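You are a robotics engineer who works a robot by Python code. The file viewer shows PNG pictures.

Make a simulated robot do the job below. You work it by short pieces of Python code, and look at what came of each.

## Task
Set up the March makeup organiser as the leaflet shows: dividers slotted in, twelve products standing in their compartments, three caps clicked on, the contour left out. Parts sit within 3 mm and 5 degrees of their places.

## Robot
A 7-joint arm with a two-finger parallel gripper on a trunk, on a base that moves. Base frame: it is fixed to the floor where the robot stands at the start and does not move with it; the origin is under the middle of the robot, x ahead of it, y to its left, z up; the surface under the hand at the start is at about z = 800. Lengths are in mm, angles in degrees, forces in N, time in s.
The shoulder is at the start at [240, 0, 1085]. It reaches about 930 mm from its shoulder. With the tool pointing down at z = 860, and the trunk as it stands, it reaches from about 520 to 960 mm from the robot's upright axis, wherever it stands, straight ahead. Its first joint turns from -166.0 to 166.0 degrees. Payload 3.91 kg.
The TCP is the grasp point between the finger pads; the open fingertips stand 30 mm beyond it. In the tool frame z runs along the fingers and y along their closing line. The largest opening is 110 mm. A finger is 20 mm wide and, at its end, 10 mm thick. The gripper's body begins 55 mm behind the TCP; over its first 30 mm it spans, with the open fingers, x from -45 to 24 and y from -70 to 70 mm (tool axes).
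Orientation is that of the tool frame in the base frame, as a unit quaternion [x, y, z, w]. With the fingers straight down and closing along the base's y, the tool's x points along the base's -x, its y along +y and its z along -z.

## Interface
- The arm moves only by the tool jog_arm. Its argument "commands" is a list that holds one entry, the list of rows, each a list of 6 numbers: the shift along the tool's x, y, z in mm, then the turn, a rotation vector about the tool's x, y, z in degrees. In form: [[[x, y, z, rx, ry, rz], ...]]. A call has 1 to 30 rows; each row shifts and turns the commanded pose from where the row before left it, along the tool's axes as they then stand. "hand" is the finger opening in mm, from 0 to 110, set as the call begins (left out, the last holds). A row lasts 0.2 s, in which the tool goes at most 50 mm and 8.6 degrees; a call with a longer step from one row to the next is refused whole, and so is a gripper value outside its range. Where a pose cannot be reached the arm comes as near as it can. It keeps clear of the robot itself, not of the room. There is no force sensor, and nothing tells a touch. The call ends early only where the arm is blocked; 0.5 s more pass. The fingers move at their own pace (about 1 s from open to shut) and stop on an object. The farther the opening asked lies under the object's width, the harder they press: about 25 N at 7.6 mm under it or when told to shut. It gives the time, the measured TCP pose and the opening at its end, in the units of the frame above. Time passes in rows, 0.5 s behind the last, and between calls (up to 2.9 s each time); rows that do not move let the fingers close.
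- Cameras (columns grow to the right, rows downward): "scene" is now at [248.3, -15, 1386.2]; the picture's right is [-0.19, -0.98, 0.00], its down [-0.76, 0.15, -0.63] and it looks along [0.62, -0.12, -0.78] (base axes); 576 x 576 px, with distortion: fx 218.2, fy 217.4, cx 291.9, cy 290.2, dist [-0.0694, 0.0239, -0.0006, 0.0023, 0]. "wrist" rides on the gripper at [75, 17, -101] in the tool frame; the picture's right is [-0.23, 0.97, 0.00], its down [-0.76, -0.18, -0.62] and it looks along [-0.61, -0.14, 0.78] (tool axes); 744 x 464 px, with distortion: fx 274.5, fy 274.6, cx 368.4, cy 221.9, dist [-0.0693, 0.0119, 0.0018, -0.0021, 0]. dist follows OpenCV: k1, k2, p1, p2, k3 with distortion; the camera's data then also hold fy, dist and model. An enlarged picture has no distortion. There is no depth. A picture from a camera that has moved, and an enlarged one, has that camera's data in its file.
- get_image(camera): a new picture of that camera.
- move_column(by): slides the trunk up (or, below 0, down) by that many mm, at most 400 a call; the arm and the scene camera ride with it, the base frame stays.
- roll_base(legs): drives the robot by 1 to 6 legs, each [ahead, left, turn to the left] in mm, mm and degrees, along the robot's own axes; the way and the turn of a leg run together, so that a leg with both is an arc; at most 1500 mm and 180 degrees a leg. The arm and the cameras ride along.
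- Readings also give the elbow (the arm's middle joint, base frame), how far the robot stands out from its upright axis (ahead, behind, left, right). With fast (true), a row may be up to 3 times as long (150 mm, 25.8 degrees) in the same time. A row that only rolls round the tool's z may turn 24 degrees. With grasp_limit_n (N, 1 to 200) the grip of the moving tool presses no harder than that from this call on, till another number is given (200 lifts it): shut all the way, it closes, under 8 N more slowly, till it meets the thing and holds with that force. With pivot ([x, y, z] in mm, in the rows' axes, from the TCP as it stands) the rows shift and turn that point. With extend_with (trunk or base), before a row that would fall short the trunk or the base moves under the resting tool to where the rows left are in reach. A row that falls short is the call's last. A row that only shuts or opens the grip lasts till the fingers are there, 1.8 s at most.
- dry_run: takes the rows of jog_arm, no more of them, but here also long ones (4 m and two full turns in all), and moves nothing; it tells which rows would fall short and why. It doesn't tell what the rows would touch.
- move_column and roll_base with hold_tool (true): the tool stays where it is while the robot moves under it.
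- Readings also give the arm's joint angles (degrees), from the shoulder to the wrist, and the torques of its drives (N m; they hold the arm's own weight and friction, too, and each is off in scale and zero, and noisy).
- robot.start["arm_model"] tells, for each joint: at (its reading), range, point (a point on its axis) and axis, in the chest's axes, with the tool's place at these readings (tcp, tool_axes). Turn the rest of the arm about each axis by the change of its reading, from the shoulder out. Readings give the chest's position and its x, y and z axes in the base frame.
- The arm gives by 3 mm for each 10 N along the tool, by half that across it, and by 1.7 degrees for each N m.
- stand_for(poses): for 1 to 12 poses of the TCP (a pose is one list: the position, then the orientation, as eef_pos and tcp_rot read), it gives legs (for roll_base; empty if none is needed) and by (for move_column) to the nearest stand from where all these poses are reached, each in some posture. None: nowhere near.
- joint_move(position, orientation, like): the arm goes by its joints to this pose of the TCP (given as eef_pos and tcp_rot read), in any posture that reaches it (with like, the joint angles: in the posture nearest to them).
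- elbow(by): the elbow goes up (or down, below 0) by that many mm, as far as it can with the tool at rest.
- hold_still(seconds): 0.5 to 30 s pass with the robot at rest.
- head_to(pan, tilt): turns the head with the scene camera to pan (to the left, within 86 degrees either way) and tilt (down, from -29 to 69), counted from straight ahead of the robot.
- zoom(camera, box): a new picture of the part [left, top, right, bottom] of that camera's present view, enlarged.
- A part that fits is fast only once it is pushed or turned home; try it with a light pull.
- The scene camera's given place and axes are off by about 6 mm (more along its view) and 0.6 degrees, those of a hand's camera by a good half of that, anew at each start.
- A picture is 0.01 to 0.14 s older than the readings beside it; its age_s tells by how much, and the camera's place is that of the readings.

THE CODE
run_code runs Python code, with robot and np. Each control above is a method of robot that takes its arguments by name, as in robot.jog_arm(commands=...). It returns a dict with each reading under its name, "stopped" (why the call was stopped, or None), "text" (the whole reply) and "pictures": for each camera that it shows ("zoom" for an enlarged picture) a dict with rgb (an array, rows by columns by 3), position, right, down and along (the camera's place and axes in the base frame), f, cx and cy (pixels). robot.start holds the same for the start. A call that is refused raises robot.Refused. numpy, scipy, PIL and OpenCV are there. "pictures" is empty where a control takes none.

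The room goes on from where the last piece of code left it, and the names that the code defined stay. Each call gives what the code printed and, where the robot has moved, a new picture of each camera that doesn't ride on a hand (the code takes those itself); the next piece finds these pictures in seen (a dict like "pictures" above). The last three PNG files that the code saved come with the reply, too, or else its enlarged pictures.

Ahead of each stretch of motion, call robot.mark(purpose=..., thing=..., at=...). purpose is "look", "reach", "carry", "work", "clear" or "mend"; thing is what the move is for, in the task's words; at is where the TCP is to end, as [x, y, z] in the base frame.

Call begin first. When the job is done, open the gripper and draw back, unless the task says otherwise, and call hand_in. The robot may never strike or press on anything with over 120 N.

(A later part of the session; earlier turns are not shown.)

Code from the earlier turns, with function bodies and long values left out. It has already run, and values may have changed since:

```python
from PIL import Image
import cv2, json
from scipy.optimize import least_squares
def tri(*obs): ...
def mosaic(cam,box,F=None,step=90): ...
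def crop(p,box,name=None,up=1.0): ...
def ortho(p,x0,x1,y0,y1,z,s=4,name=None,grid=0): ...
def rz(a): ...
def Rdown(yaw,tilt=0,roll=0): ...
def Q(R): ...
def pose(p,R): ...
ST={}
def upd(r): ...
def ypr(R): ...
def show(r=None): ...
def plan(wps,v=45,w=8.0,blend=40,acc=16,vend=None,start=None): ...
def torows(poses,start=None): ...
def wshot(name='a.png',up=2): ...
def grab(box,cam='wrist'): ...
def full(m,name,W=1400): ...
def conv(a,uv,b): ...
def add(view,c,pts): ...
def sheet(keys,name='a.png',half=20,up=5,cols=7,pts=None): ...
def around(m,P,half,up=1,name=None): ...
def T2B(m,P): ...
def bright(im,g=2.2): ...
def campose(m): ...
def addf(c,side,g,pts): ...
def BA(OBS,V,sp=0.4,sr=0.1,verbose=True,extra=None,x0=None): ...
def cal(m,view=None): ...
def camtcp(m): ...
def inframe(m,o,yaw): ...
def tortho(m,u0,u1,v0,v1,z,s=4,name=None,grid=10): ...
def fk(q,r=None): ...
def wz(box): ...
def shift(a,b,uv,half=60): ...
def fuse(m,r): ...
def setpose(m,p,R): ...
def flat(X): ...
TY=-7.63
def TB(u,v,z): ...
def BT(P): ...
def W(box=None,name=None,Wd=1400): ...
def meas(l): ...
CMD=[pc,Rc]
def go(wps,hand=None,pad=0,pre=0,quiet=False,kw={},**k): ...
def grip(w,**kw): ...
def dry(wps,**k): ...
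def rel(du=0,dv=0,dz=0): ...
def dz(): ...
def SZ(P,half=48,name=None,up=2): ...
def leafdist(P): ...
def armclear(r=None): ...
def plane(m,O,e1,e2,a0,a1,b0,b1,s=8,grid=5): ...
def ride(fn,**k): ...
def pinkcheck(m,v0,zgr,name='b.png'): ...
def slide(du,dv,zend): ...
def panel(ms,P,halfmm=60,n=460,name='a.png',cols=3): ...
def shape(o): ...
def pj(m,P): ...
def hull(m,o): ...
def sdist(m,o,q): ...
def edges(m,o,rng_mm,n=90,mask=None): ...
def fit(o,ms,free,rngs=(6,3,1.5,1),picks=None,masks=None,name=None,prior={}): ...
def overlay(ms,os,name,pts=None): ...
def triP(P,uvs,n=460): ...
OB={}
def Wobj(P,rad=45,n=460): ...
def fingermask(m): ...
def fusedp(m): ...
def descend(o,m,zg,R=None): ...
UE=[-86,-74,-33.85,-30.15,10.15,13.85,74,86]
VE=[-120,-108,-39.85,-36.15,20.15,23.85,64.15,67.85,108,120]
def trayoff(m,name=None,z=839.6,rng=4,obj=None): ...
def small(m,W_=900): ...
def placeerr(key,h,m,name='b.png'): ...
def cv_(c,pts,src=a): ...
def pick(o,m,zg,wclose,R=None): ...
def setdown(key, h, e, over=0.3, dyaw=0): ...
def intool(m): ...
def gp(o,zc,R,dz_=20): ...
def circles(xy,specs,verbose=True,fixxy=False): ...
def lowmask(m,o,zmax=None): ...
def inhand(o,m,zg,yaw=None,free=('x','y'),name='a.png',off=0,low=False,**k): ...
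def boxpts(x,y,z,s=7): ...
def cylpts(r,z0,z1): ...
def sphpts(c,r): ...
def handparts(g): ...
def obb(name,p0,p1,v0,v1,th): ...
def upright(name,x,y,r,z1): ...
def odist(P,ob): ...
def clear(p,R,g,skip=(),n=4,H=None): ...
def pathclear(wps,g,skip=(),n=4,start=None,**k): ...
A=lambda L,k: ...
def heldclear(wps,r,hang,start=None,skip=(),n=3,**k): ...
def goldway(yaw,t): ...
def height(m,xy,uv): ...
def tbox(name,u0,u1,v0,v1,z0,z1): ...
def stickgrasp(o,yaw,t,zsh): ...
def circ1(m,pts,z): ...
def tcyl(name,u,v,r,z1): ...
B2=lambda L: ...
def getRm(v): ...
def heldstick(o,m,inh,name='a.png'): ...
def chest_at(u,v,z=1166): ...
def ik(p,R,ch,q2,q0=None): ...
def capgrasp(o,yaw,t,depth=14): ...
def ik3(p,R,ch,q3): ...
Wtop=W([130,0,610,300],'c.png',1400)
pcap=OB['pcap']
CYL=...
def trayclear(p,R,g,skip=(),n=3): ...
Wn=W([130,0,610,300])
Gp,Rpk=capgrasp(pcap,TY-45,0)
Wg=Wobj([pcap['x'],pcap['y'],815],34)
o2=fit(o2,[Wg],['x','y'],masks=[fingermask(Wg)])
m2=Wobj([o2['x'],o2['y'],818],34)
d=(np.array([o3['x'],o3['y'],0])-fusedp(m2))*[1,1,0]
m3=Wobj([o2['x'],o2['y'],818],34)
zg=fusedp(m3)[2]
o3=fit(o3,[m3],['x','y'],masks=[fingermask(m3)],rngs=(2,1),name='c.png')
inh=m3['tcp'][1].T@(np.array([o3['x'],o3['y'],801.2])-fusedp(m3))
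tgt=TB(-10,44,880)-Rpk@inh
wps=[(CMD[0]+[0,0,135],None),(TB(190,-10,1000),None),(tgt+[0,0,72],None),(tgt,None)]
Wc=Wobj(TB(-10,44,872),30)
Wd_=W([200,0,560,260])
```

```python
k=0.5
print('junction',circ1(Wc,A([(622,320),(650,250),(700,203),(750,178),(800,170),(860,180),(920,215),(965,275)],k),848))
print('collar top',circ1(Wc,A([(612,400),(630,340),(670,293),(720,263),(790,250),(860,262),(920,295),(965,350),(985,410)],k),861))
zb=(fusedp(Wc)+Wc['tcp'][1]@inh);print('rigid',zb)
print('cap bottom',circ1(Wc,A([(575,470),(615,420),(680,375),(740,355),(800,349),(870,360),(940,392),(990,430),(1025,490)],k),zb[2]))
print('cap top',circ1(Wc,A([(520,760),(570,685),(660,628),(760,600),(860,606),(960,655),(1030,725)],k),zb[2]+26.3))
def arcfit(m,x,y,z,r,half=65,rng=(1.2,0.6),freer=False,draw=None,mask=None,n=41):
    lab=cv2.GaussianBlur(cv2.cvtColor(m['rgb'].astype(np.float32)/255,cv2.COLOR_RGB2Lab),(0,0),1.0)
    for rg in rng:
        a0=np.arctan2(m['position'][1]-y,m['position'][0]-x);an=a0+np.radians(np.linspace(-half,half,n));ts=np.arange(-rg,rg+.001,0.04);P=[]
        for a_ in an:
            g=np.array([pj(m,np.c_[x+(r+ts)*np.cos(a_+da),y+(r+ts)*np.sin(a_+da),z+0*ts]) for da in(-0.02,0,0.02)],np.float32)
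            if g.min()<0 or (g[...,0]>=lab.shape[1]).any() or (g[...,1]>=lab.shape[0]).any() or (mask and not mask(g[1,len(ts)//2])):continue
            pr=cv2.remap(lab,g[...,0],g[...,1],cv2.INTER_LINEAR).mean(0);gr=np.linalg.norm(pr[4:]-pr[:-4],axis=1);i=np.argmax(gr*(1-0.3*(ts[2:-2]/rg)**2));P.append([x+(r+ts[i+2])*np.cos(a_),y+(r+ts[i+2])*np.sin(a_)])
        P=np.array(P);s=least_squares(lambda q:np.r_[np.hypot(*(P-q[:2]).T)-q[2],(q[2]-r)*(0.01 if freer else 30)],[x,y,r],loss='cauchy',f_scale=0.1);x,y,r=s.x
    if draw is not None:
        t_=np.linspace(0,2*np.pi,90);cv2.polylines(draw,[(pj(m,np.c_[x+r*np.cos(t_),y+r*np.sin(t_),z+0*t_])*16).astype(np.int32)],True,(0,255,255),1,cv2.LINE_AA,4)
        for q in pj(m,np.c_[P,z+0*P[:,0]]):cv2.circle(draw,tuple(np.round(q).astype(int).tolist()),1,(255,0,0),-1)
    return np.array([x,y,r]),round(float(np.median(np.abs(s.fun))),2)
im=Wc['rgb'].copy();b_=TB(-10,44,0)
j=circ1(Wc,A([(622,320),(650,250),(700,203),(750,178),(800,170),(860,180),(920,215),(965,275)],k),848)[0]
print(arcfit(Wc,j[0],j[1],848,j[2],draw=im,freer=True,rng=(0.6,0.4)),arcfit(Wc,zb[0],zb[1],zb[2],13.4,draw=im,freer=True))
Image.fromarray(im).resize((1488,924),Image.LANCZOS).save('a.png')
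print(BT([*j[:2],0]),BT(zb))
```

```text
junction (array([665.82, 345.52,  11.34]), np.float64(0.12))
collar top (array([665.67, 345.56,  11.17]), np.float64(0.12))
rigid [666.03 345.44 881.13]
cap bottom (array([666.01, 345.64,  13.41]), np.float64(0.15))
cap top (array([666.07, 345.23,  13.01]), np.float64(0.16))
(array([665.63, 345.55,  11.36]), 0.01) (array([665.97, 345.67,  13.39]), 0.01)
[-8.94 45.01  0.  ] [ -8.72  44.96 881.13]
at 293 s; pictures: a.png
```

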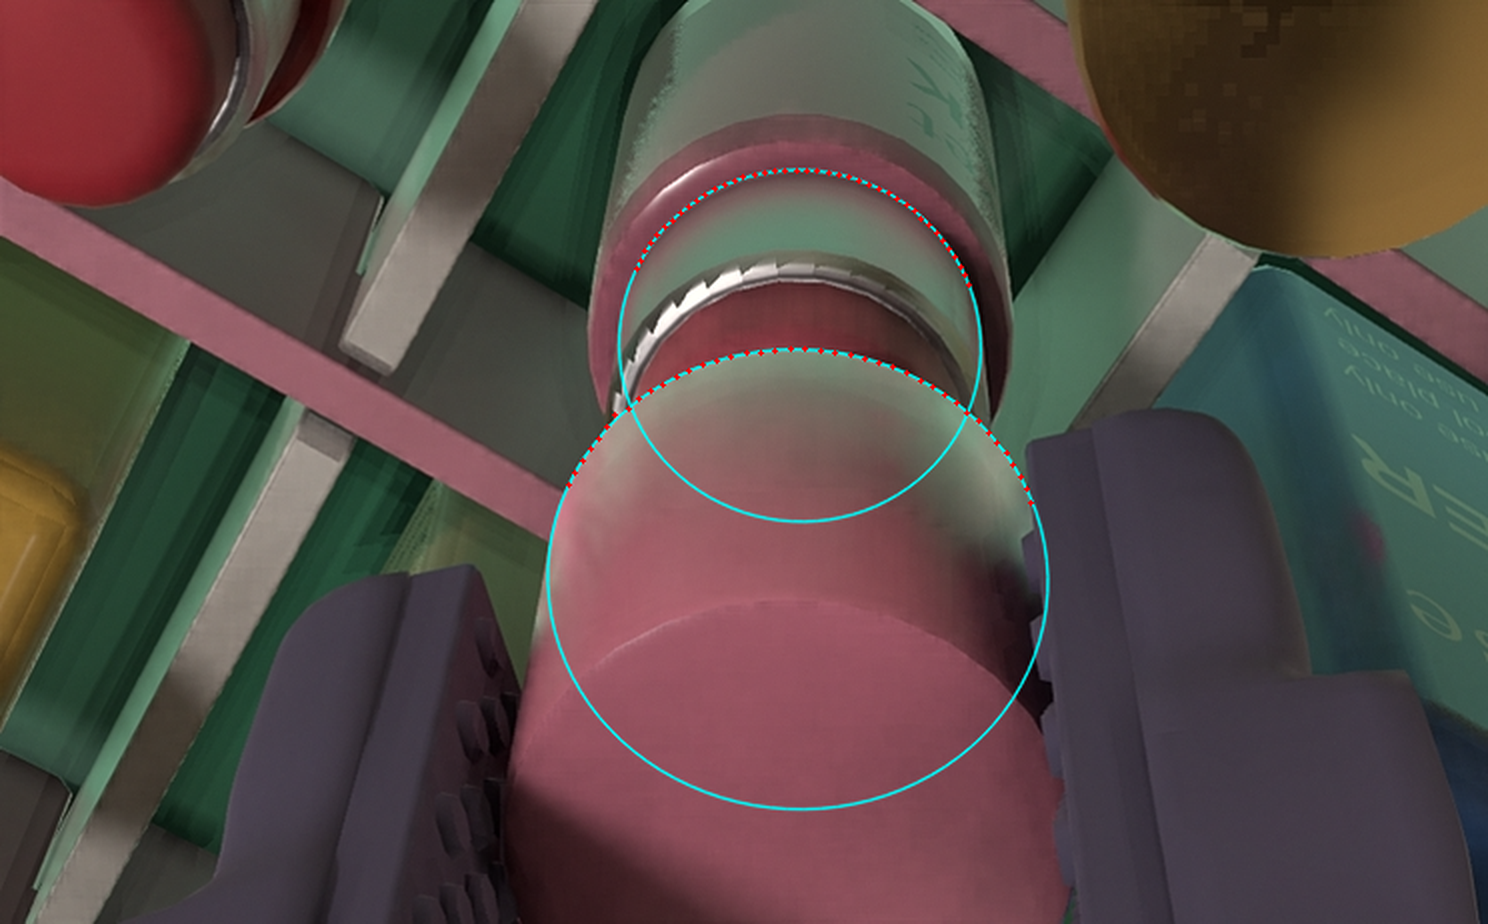

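```python
def capcheck(uv,zj,rj,rc,inh,name='a.png',quiet=False):
    m=Wobj(TB(uv[0],uv[1],zj+14),26);im=m['rgb'].copy();b=fusedp(m)+m['tcp'][1]@inh
    c_,e1=arcfit(m,b[0],b[1],b[2],rc,draw=im,rng=(0.9,0.5));j_,e2=arcfit(m,c_[0],c_[1],zj,rj,draw=im,rng=(1.2,0.5))
    Image.fromarray(im).resize((1302,808),Image.LANCZOS).save(name)
    print('cap bottom z %.1f'%b[2],'cap',BT([*c_[:2],0])[:2],'stick',BT([*j_[:2],0])[:2],'stick-cap',j_[:2]-c_[:2],e1,e2,'dz %.2f'%dz());return m,np.r_[j_[:2]-c_[:2],0],b[2]
robot.mark(purpose='work',thing='pink cap',at=[float(x) for x in ST['p']-[0,0,33]])
go([(CMD[0]+np.array([-0.3,-0.1,-17.5]),None)],v=9,acc=6,vend=3)
m,d,zb=capcheck((-9,45),848,11.35,13.4,inh)
```

```text
4 rows; err(tray axes) [ 0.03  0.03 -0.4 ] uvz [-10.1   43.72 901.5 ]
t 294.3 p [664.5 344.4 901.5] ypr [-52.57  -0.1   -0.05] grip 26.1 stop None 
  q [12.5, 103.3, -107.6, 126.3, -89.2, 68.1, -23.5] elbow [712.6, 14.7, 1240.7] base [129.5, 133.1, -7.5] chest [269.0, 116.2, 1168.4] 
  tq [-1.0, 16.06, 7.6, -0.94, -0.36, -0.2, 0.15]
cap bottom z 862.1 cap [-10.3   44.52] stick [-9.68 44.34] stick-cap [ 0.59 -0.26] 0.02 0.02 dz -0.40
at 294 s; pictures: scene, a.png
```

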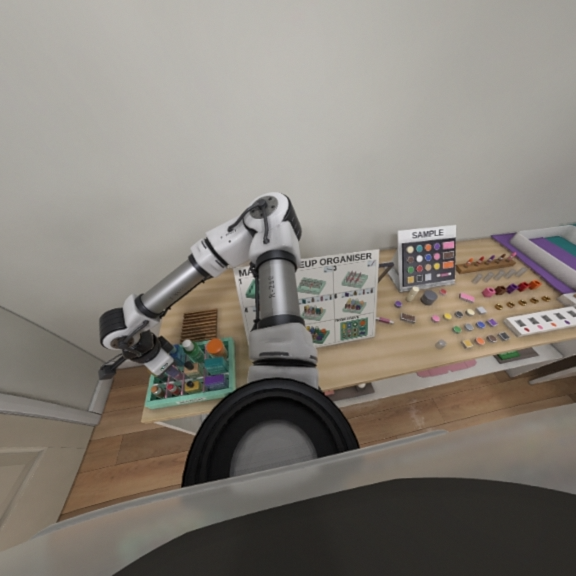

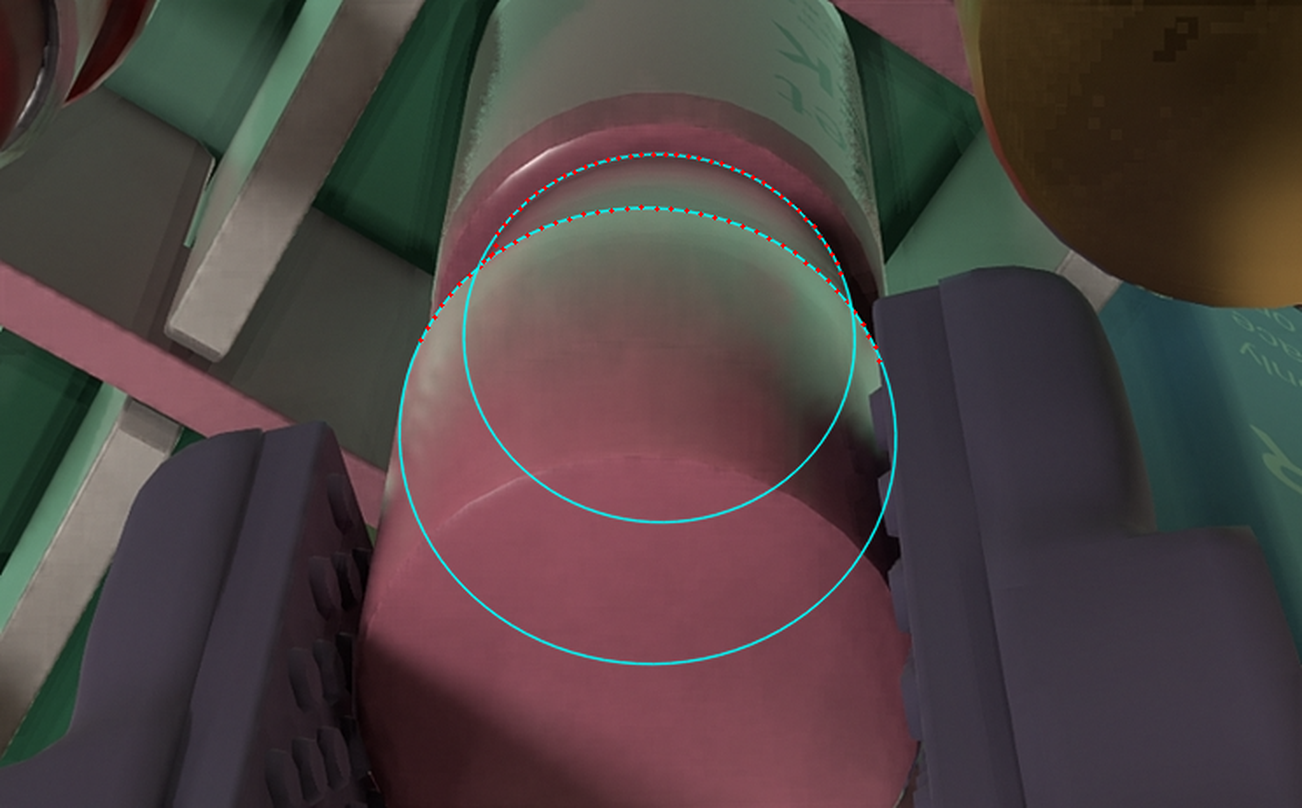

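```python
go([(CMD[0]+d*0.8+[0,0,-0.7],None),(CMD[0]+d*0.8+[0,0,-8],None)],v=4,acc=2,vend=3,blend=0.5,quiet=True)
m,d,zb=capcheck((-9,45),848,11.35,13.4,inh,'a.png')
if dz()<1.8:
    go([(CMD[0]+[0,0,-(zb-848)-5],None)],v=3.5,acc=3,vend=2,pad=1,quiet=True)
    mp=Wobj(TB(-9,45,862),26);full(mp,'b.png',1302);print('dz',dz(),'bottom',(fusedp(mp)+mp['tcp'][1]@inh),ST['r']['gripper_width']);show()
```

```text
cap bottom z 855.4 cap [-9.48 43.87] stick [-9.18 43.09] stick-cap [ 0.2  -0.81] 0.02 0.18 dz 1.00
dz 8.00691847683538 bottom [665.84 344.4  849.37] 26.1
t 296.6 p [666.1 344.2 889.5] ypr [-52.46   0.21   0.1 ] grip 26.1 stop None 
  q [11.9, 102.1, -109.6, 125.7, -91.4, 67.3, -23.1] elbow [713.8, 13.7, 1233.9] base [129.5, 133.0, -7.5] chest [268.1, 115.1, 1169.6] 
  tq [-1.61, 12.57, 2.16, -0.83, -0.34, -0.57, 0.15]
at 297 s; pictures: scene, a.png, b.png
```

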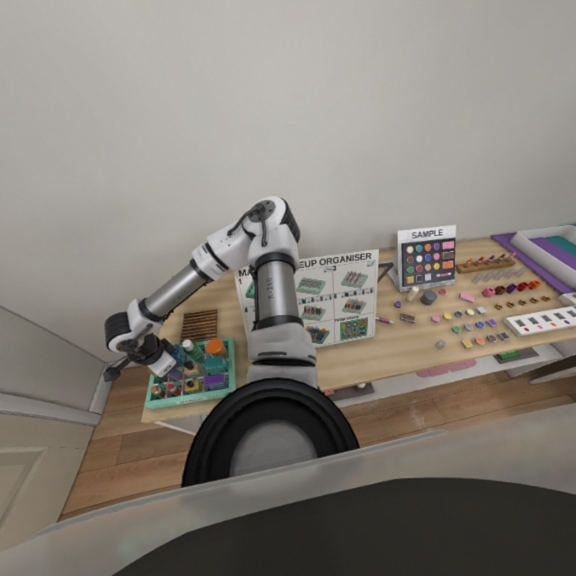

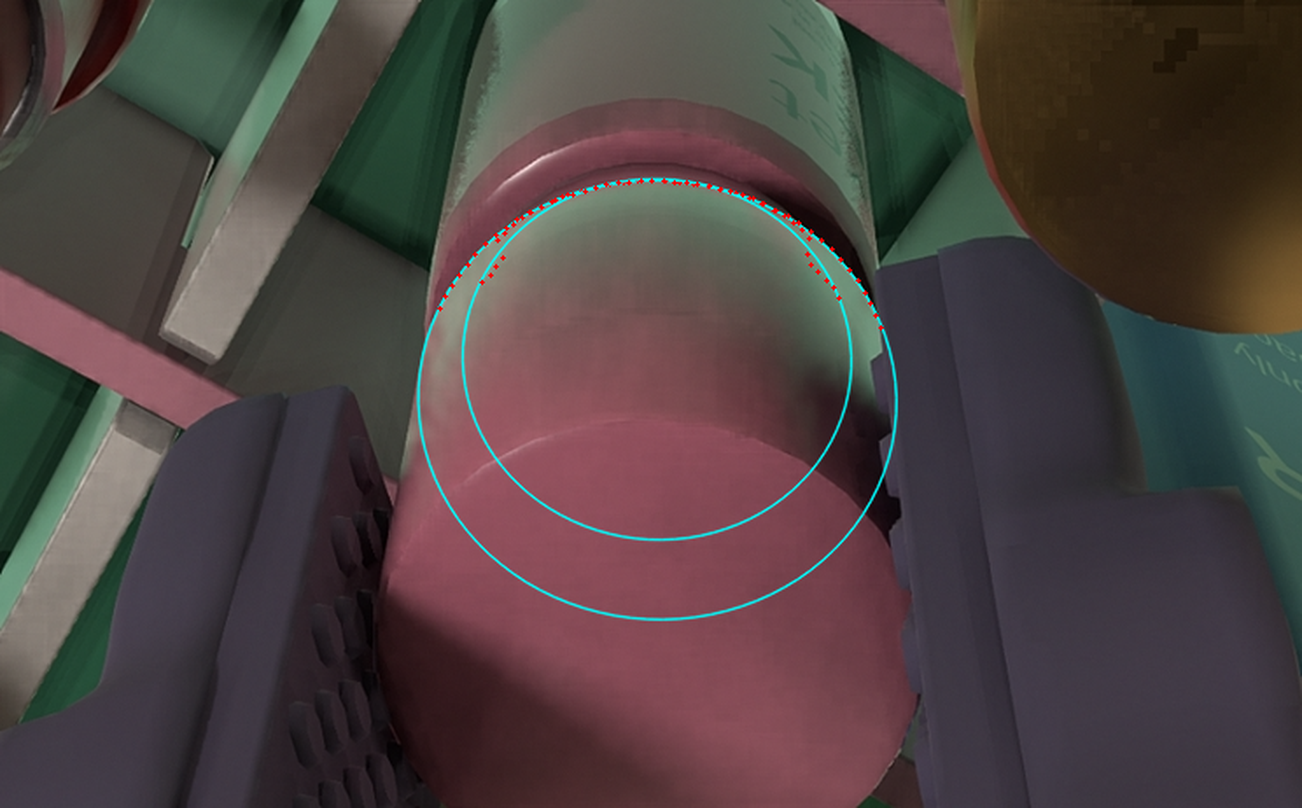

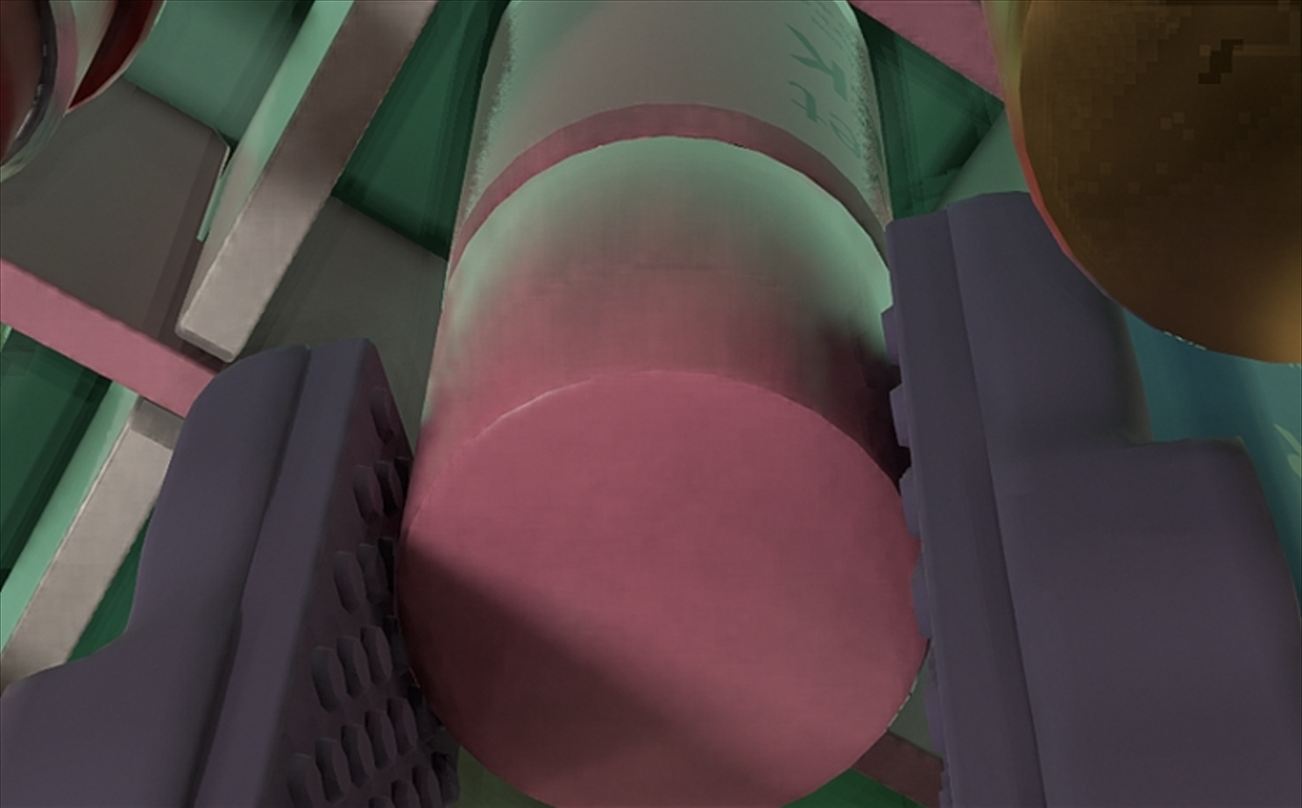

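```python
zc0=ST['p'][2]
go([(CMD[0]+[0,0,12.5],None)],v=6,acc=4,vend=3,quiet=True)
mq=Wobj(TB(-9,45,862+4),26);full(mq,'a.png',1302);print('rise',ST['p'][2]-zc0,'dz',dz());show()
panel([mp,mq],TB(-9,45,850),22,650,'b.png');
```

```text
rise 4.7000000000000455 dz 0.2069184768354262
t 297.7 p [664.7 344.4 894.2] ypr [-52.46  -0.     0.  ] grip 26.1 stop None 
  q [12.3, 102.7, -108.6, 126.1, -90.3, 67.6, -23.3] elbow [710.2, 13.1, 1237.3] base [129.5, 133.1, -7.5] chest [269.5, 115.5, 1168.3] 
  tq [-1.36, 16.9, 7.72, -0.91, -0.21, -0.06, 0.14]
at 298 s; pictures: scene, a.png, b.png
```

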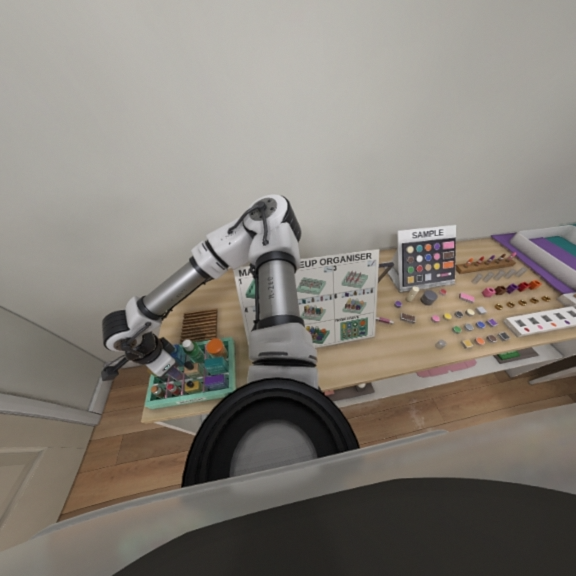

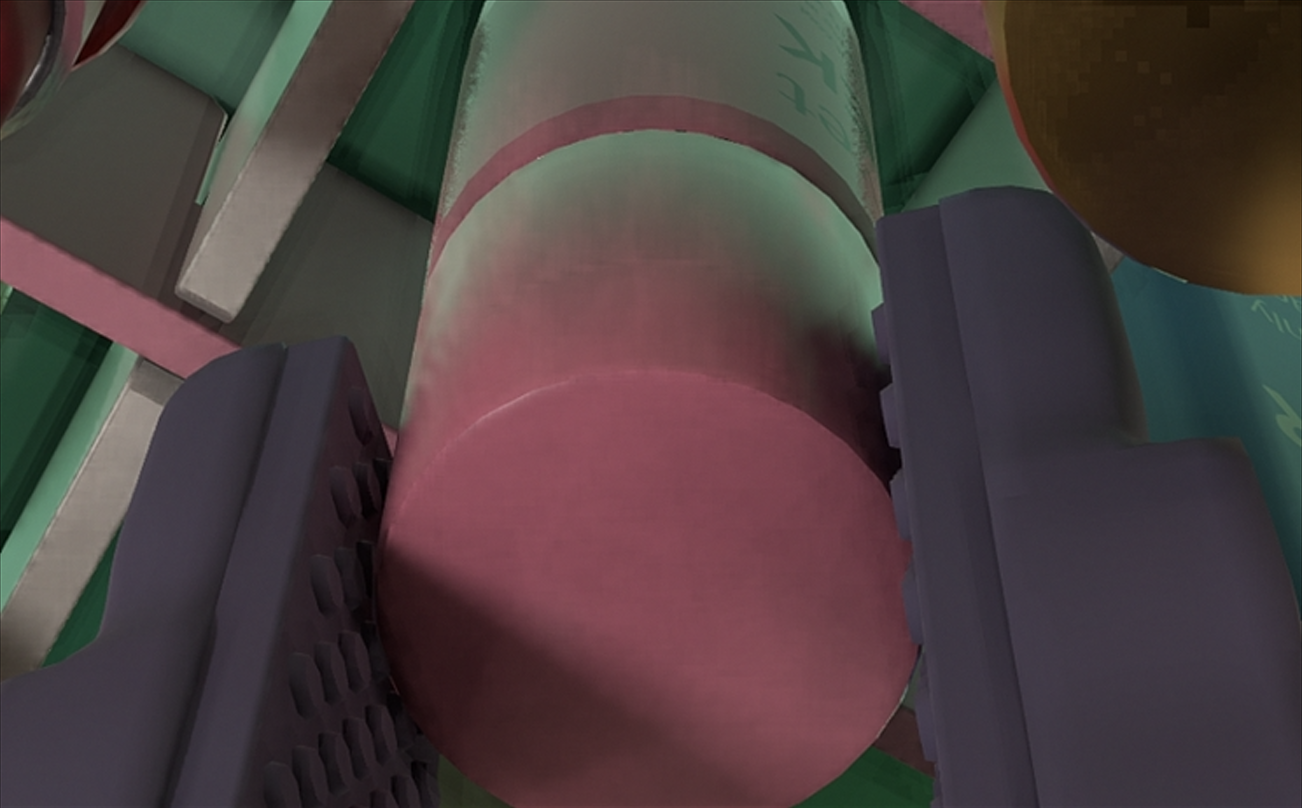

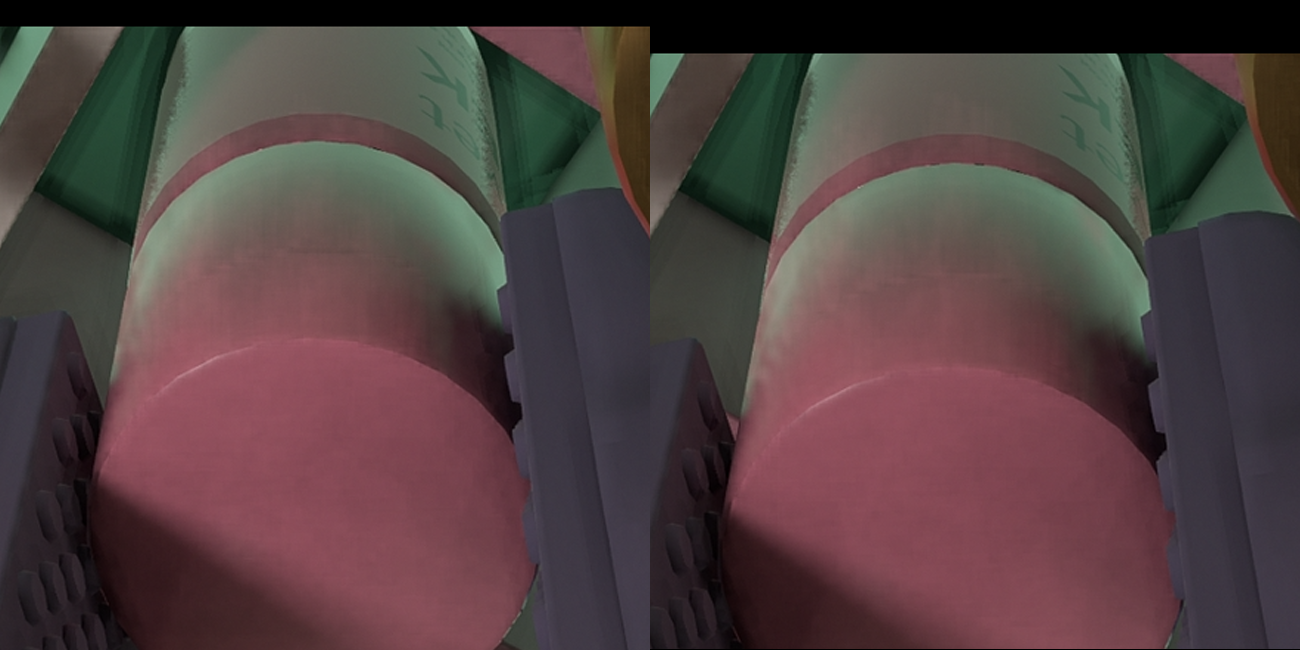

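```python
go([(CMD[0]+[0.2,0.2,-5.6],None)],v=3,acc=3,vend=2,quiet=True);print('dz',dz(),ST['p'][2]-zc0)
Wd_=W([200,0,560,260]);du,dv=trayoff(Wd_);print('blush at',BT(fusedp(Wd_)+Wd_['tcp'][1]@inh)-[du,dv,0])
rcap=dict(OB['rcap'],z0=801.2,z1=827.5);Gr,Rr=capgrasp(rcap,TY-15,8,17)
wps=[(CMD[0]+[0,0,95],None),(TB(215,-25,1000),Rdown(TY-30,3)),(TB(345,-135,960),Rr),(Gr+[0,0,70],Rr)]
print(pathclear(wps,32,('t_blush',),6,blend=45),clear(Gr,Rr,36));r=dry(wps+[(Gr,Rr)],blend=45)
for z_ in(0,70):print(z_,[ik3(Gr+[0,0,z_],Rr,ST['r'],q3) for q3 in(-100,-106,-115,-128)])
for yr in(0,-15,-30):print(yr,trayclear(*capgrasp(dict(x=TB(-54,44,0)[0],y=TB(-54,44,0)[1],z1=874),TY+yr,8,17),28,('red',)))
```

```text
dz 1.406918476835358 0.2999999999999545
blush at [ -8.63  43.08 850.06]
[(5.3, 'finger', 't_base'), (5.4, 'finger', 't_blue'), (5.7, 'finger', 't_masc'), (8.3, 'finger', 't_red'), (14.7, 'finger', 't_basecap'), (14.9, 'finger', 't_bluecap')] [(28.2, 'aux', 'wall'), (36.8, 'wrist', 'wall'), (37.7, 'body', 'wall'), (39.2, 'ring', 'wall')]
17 1 every row is in reach
0 [' 29(e0 z1118 j4 69 j7 -121)', ' 45(e0 z1140 j4 69 j7 -120)', ' 66(e0 z1172 j4 69 j7 -120)', ' 89(e0 z1211 j4 69 j7 -122)']
70 [' 88(e0 z1168 j4 72 j7 -120)', '103(e0 z1191 j4 72 j7 -120)', '121(e0 z1223 j4 72 j7 -121)', '138(e0 z1262 j4 72 j7 -124)']
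0 [(6.2, 'brown'), (7.7, 't_gold'), (14.9, 't_tray')]
-15 [(4.8, 'brown'), (7.5, 't_gold'), (14.9, 't_tray')]
-30 [(4.2, 'brown'), (7.4, 't_gold'), (13.4, 'blush')]
at 299 s; pictures: scene, 1233_zoom.png, 1234_zoom.png, 1235_zoom.png
```

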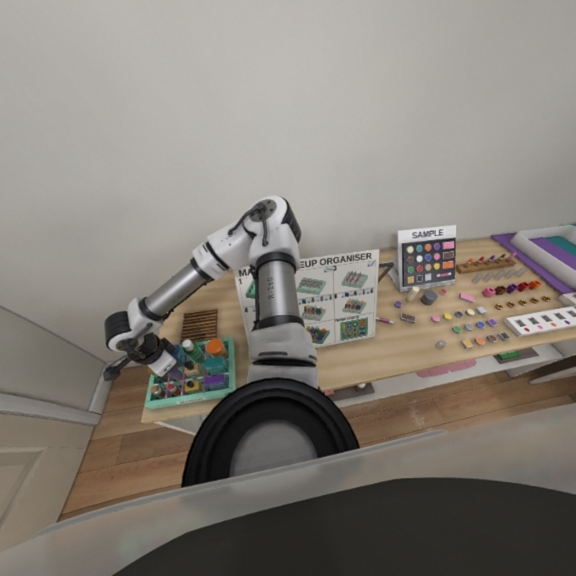

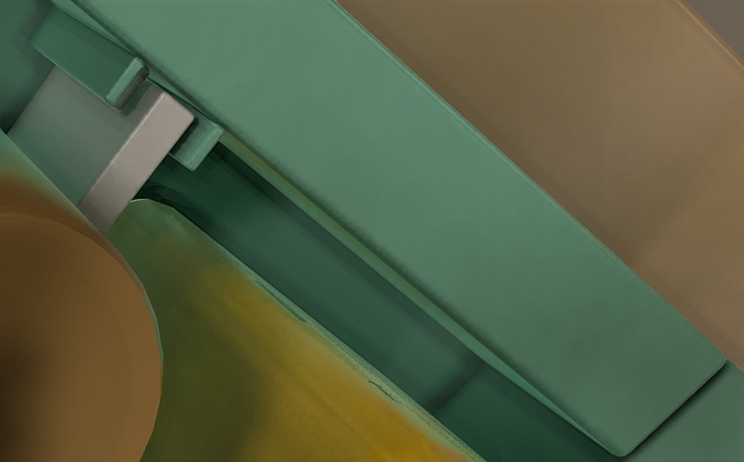

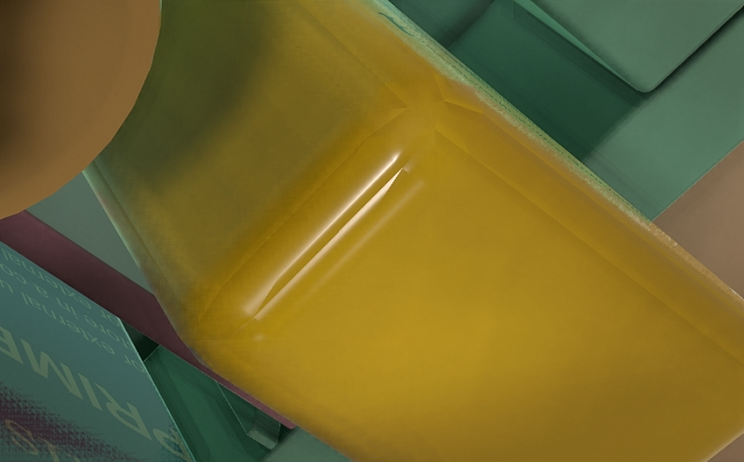

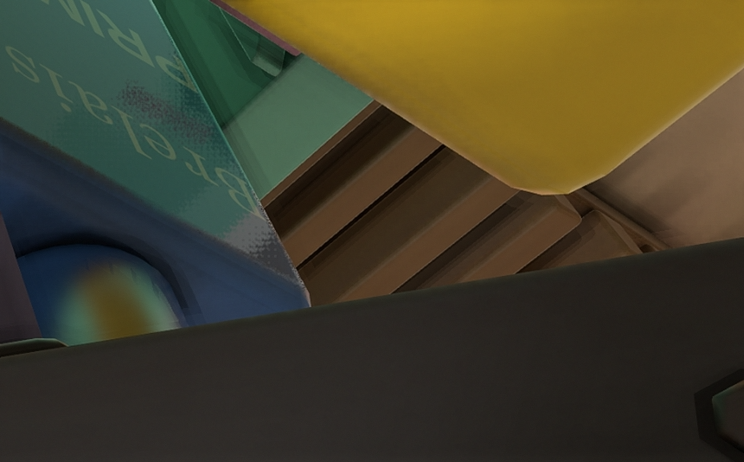

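```python
def trayfit(m,zs=np.arange(837,843.1,0.5),rng=4,s=6):
    out=[]
    for z in zs:
        im=tortho(m,-95,95,-128,128,z,s,grid=0);lab=cv2.GaussianBlur(cv2.cvtColor(im.astype(np.float32)/255,cv2.COLOR_RGB2Lab),(0,0),1)
        ok=cv2.erode((im.sum(-1)>10).astype(np.uint8),np.ones((9,9)))
        gu=np.minimum(np.linalg.norm(np.gradient(lab,axis=0),axis=-1),6)*ok;gv=np.minimum(np.linalg.norm(np.gradient(lab,axis=1),axis=-1),6)*ok
        us=95-np.arange(im.shape[0])/s;vs=128-np.arange(im.shape[1])/s
        pu=np.maximum(gu-gv,0)[:,np.abs(vs)<118].sum(1);pv=np.maximum(gv-gu,0)[np.abs(us)<84].sum(0);ds=np.arange(-rng,rng,0.05)
        su=[np.interp(np.array(UE)+d_,us[::-1],pu[::-1]).sum() for d_ in ds];sv=[np.interp(np.array(VE)+d_,vs[::-1],pv[::-1]).sum() for d_ in ds]
        out.append((z,ds[np.argmax(su)],ds[np.argmax(sv)],max(su)+max(sv)))
    out=np.array(out);w_=np.maximum(out[:,3]-0.93*out[:,3].max(),0);return (out[:,:3]*w_[:,None]).sum(0)/w_.sum(),out
Wd2=W([130,0,610,260]);tf,tab=trayfit(Wd2);print(tab.round(2),tf,trayoff(Wd2,'a.png',z=tf[0]))
b=fusedp(Wd2)+Wd2['tcp'][1]@inh;print('blush',BT(b)-[tf[1],tf[2],tf[0]-839.8])
for nm_,mm_ in(('Wn',Wn),('Wtop',Wtop)):print(nm_,trayfit(mm_)[0])
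```

```text
[[  837.      -1.      -0.35 25755.96]
 [  837.5     -0.95    -0.3  24836.36]
 [  838.      -0.5     -0.2  23828.67]
 [  838.5      0.35    -0.15 26148.56]
 [  839.      -0.       0.3  27179.47]
 [  839.5      0.15     0.5  30865.48]
 [  840.       0.15     0.35 32137.03]
 [  840.5      0.2      0.35 33499.98]
 [  841.       0.3      0.5  31056.59]
 [  841.5      0.35     0.5  27989.57]
 [  842.       0.2      0.85 23938.49]
 [  842.5      0.05     1.   24703.29]
 [  843.       0.15     1.   25092.85]] [840.35   0.19   0.35] (np.float64(0.19999999999998508), np.float64(0.34999999999998455))
blush [ -8.67  43.23 849.51]
Wn [838.27  -0.37   0.56]
Wtop [838.27   0.88  -0.11]
at 299 s; pictures: a.png
```

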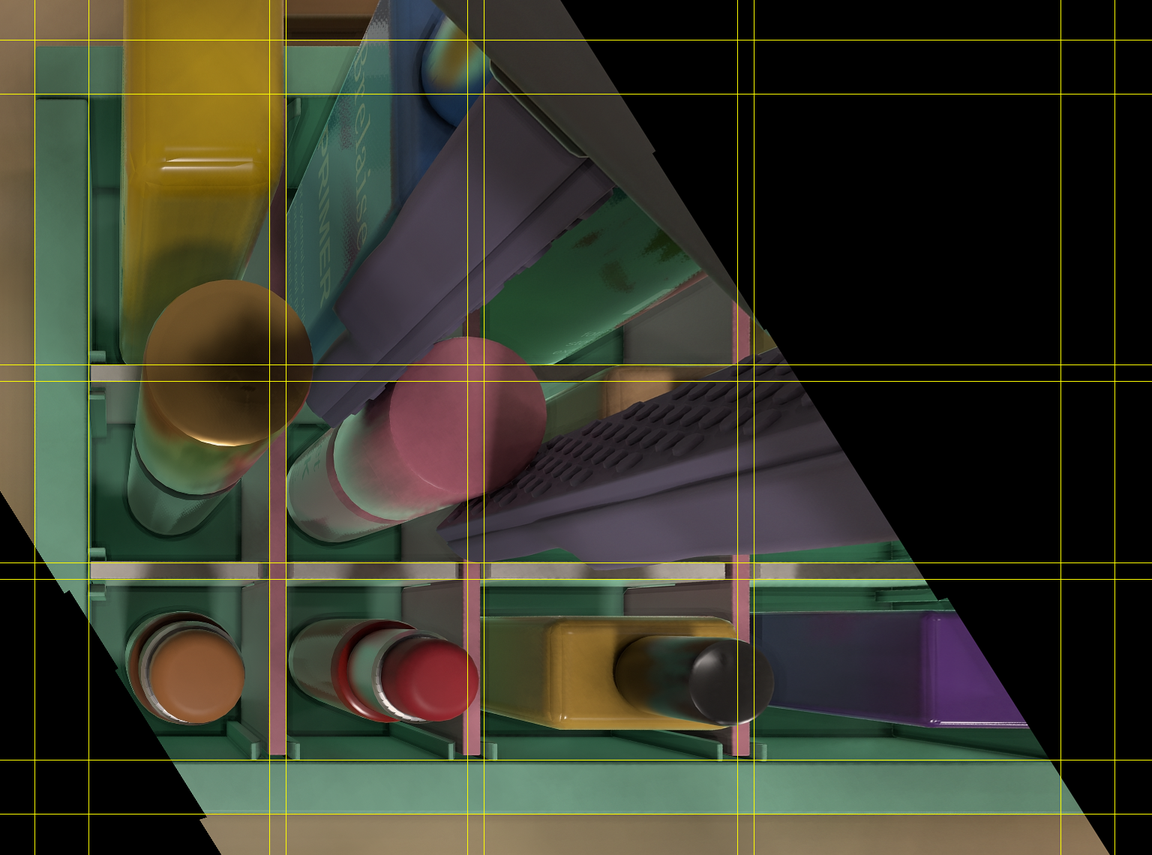

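```python
robot.mark(purpose='clear',thing='pink cap',at=[float(x) for x in CMD[0]+[0,0,95]])
grip(31.5)
mq=Wobj(TB(-9,45,862),30);full(mq,'b.png',1000)
robot.mark(purpose='reach',thing='red cap',at=[float(x) for x in Gr])
go(wps,blend=40,vend=10,acc=12)
print(armclear(),BT(ST['r']['elbow']))
if ST['r']['joint angles'][2]>-124: upd(robot.elbow(by=85));print(armclear(),ST['r']['joint angles'],ST['p']-CMD[0])
Wg=Wobj([rcap['x'],rcap['y'],815],32)
o2=fit(rcap,[Wg],['x','y','r','z1'],masks=[fingermask(Wg)],name='a.png',prior={'z1':3})
```

```text
grip 31.3 t 299.6 uvz [ -9.03  43.26 889.8 ] d [ 0.43 -0.51  1.41] None
17 rows; err(tray axes) [ 1.17 -0.11 -0.19] uvz [ 372.82 -169.62  910.1 ]
t 303.4 p [1015.7   82.1  910.1] ypr [-22.55   7.96  -0.05] grip 31.3 stop None 
  q [27.8, 94.5, -105.1, 71.9, -87.8, 73.0, -120.7] elbow [677.9, -79.2, 1187.2] base [129.5, 133.1, -7.5] chest [269.5, 115.5, 1168.4] 
  tq [-0.21, 23.93, 8.01, -1.94, -0.6, -0.32, 0.11]
{'upper': np.float64(165.7171295315058), 'elbow': np.float64(105.46601576697383), 'fore': np.float64(100.83500119414404), 'hand': np.float64(183.38229170591757)} [  59.43 -374.35 1187.2 ]
{'upper': np.float64(234.8426300636731), 'elbow': np.float64(171.82066961165432), 'fore': np.float64(143.23472942769612), 'hand': np.float64(183.35032655627217)} [19.2, 110.0, -131.6, 71.9, -60.9, 56.0, -125.9] [1.45 1.74 0.01]
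{'x': 1017.1, 'y': 81.8, 'z0': 801.2, 'z1': 827.9, 'r': 10.8} med 0.04
at 305 s; pictures: scene, b.png, a.png
```

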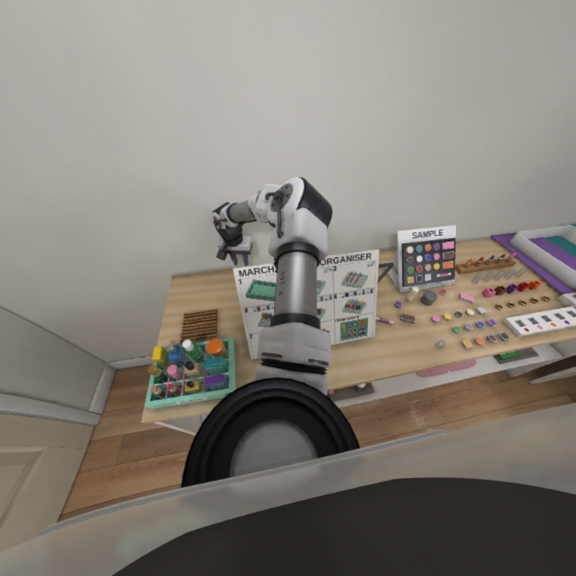

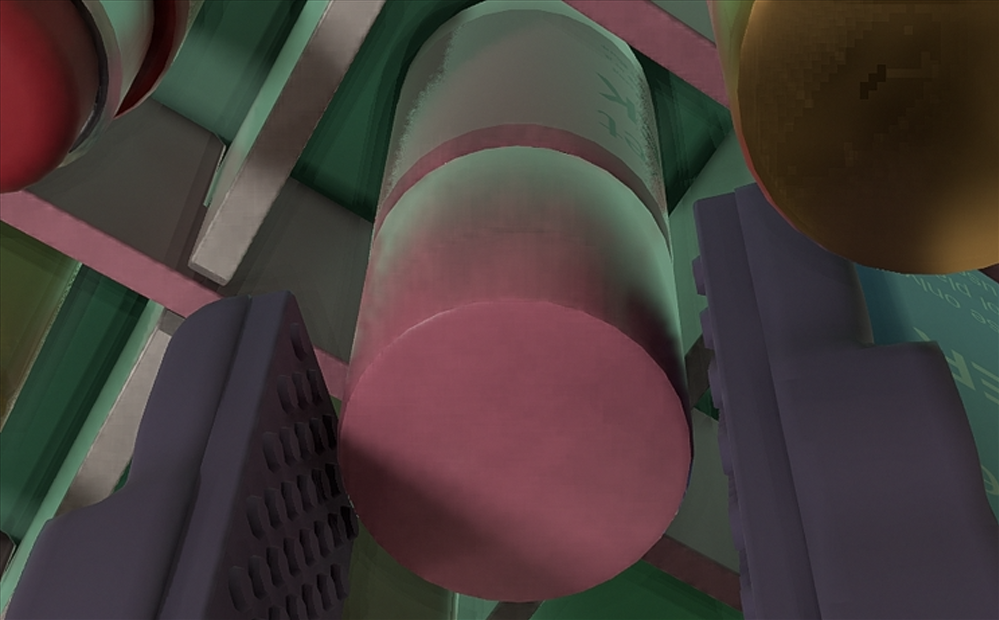

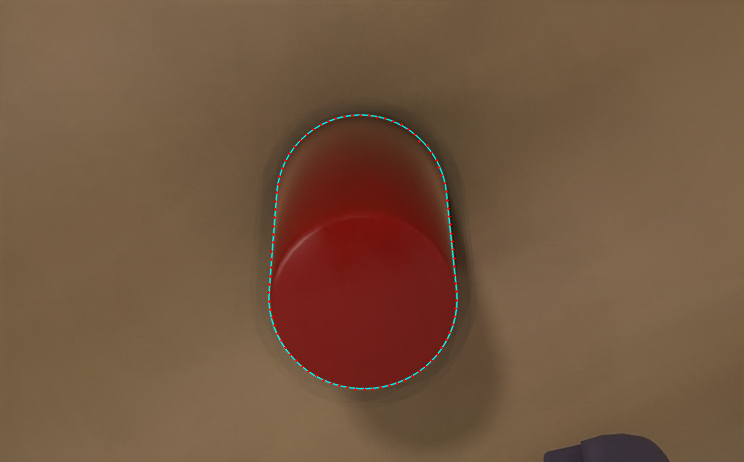

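```python
tcyl('t_blush',-8.7,43.2,15,875.5);CYL['blush']=(-8.7,43.2,13.5,875.5)
Gr,Rr=capgrasp(o2,TY-15,8,17)
descend(dict(o2,x=Gr[0],y=Gr[1]),Wg,Gr[2],Rr);print(armclear())
m2=Wobj([o2['x'],o2['y'],818],32)
o3=fit(o2,[m2],['x','y'],masks=[fingermask(m2)],rngs=(3,1.5,1),name='a.png')
d=(capgrasp(o3,TY-15,8,17)[0]-fusedp(m2))*[1,1,0];print('left',d,ypr(m2['tcp'][1]),fusedp(m2))
assert np.linalg.norm(d)<3
go([(CMD[0]+d,None)],hand=13,pad=4,quiet=True);print('grip',ST['r']['gripper_width'],armclear()['fore'])
m3=Wobj([o2['x'],o2['y'],818],32);zg=fusedp(m3)[2]
o3=fit(o3,[m3],['x','y'],masks=[fingermask(m3)],rngs=(2,1),name='b.png')
inh=m3['tcp'][1].T@(np.array([o3['x'],o3['y'],801.2])-fusedp(m3));print(zg,inh,ypr(m3['tcp'][1]));cap=dict(o3,z0=801.2)
Rp=Rdown(TY-5,8);tgt=TB(-53.9,44.4,882)-Rp@inh
wps=[(CMD[0]+[0,0,110],None),(TB(300,-80,1000),None),(TB(150,10,1000),None),(tgt+[0,0,72],Rp),(tgt,Rp)]
print(pathclear(wps,22,('t_red',),blend=45),heldclear(wps,14,40,blend=45));r=dry(wps+[(tgt-[0,0,40],Rp)],blend=45)
```

```text
6 rows; err(tray axes) [0.22 2.05 0.35] uvz [ 370.25 -168.55  840.7 ]
t 306.3 p [1013.3   83.5  840.7] ypr [-22.55   8.08  -0.03] grip 31.3 stop None 
  q [21.2, 99.5, -126.0, 69.6, -73.7, 56.4, -122.0] elbow [697.7, -44.0, 1206.6] base [129.5, 133.1, -7.5] chest [268.4, 115.1, 1167.4] 
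  tq [-0.49, 24.6, 6.1, -3.95, -0.52, -0.31, 0.07]
{'upper': np.float64(174.6596879744315), 'elbow': np.float64(101.3140147382624), 'fore': np.float64(86.339554476528), 'hand': np.float64(175.59138832745774)}
{'x': 1017.9, 'y': 82.2, 'z0': 801.2, 'z1': 827.9, 'r': 10.8} med 0.08
left [ 1.49  0.11 -0.  ] [-22.58   8.11  -0.06] [1013.69   83.26  840.69]
grip 20.9 86.27316897065485
{'x': 1017.3, 'y': 81.6, 'z0': 801.2, 'z1': 827.9, 'r': 10.8} med 0.1
840.6160655950215 [ 2.36  0.04 39.48] [-22.6    8.1   -0.02]
[(19.6, 'finger', 't_brown'), (23.4, 'finger', 't_masc'), (26.2, 'finger', 't_blush'), (28.4, 'aux', 'wall')] [(9.4, 't_red'), (20.4, 't_brown'), (22.5, 't_blush')]
19 1 every row is in reach
at 307 s; pictures: scene, a.png, b.png
```

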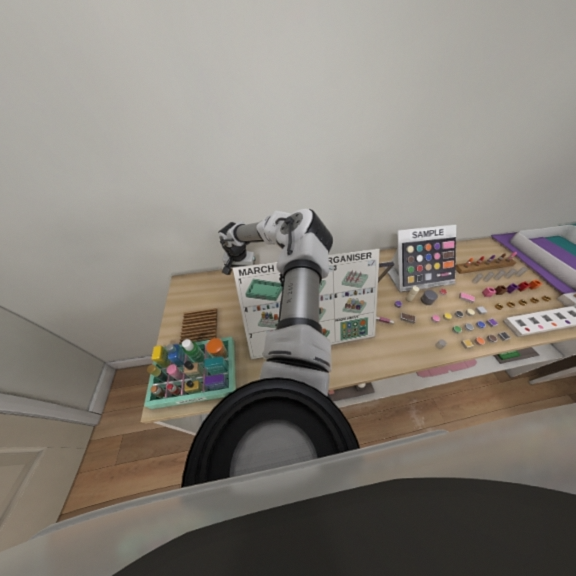

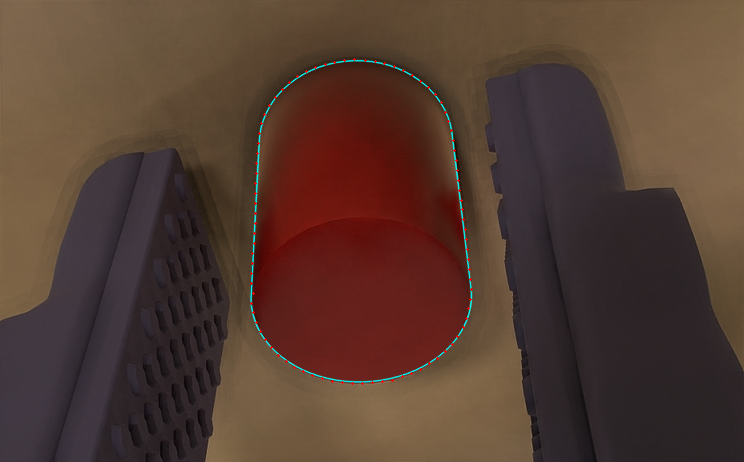

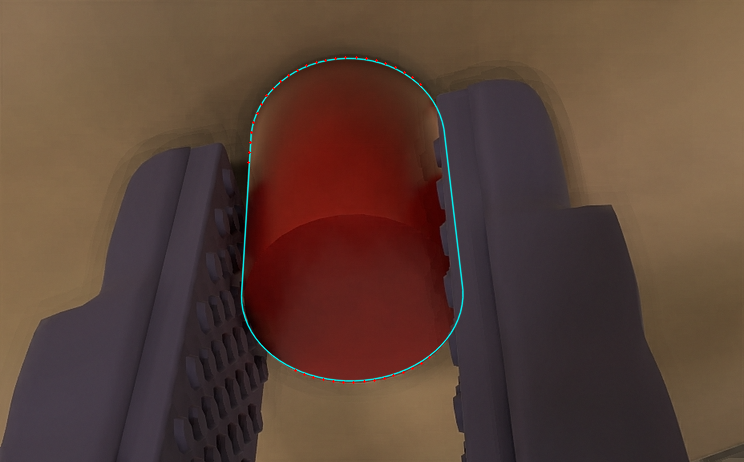

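```python
robot.mark(purpose='carry',thing='red cap',at=[float(x) for x in tgt-[0,0,17]])
go(wps,blend=45,vend=8)
Wd_=W([130,0,610,260]);tf,_=trayfit(Wd_);print('tray',tf,armclear())
def capcheck2(guess,zj,rj,rc,inh,name='a.png',rng=(1.5,0.6)):
    m=Wobj([*guess[:2],zj+14],26);im=m['rgb'].copy();b=fusedp(m)+m['tcp'][1]@inh
    c_,e1=arcfit(m,b[0],b[1],b[2],rc,draw=im,rng=(0.8,0.4),half=55)
    capm=cv2.convexHull(pj(m,np.array([[c_[0]+(rc+.5)*np.cos(a),c_[1]+(rc+.5)*np.sin(a),b[2]+z_] for a in np.linspace(0,6.28,60) for z_ in(0,26)])).astype(np.float32))
    j_,e2=arcfit(m,guess[0],guess[1],zj,rj,draw=im,rng=rng,mask=lambda q:cv2.pointPolygonTest(capm,(float(q[0]),float(q[1])),False)<0)
    Image.fromarray(im).resize((1302,808),Image.LANCZOS).save(name)
    print('cap bottom z %.1f'%b[2],'cap',BT([*c_[:2],0])[:2],'rigid',BT(b)[:2],'stick',BT([*j_[:2],0])[:2],'stick-cap',j_[:2]-c_[:2],e1,e2,'dz %.2f'%dz());return m,np.r_[j_[:2]-c_[:2],0],b[2],j_
m,d,zb,jj=capcheck2(TB(-53.9+tf[1],44.4+tf[2],0),848.3+tf[0]-839.8,8.9,10.8,inh)
```

```text
20 rows; err(tray axes) [ 1.57 -1.04 -0.12] uvz [-55.48  43.6  921.3 ]
t 311.9 p [619.5 350.3 921.3] ypr [-12.54   7.96  -0.05] grip 21.0 stop None 
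  q [7.8, 104.6, -104.7, 134.9, -96.0, 74.7, -47.9] elbow [714.7, 44.4, 1251.1] base [129.5, 133.1, -7.5] chest [269.9, 114.2, 1167.9] 
  tq [-1.04, 14.82, 6.58, -1.29, -0.54, -0.12, 0.16]
tray [839.    -0.15   0.35] {'upper': np.float64(207.60948438923197), 'elbow': np.float64(191.99305127287954), 'fore': np.float64(192.126596193111), 'hand': np.float64(243.66693602857768)}
cap bottom z 881.7 cap [-52.39  43.43] rigid [-52.22  43.3 ] stick [-53.36  44.58] stick-cap [-0.81  1.27] 0.01 0.04 dz -0.12
at 312 s; pictures: scene, a.png
```

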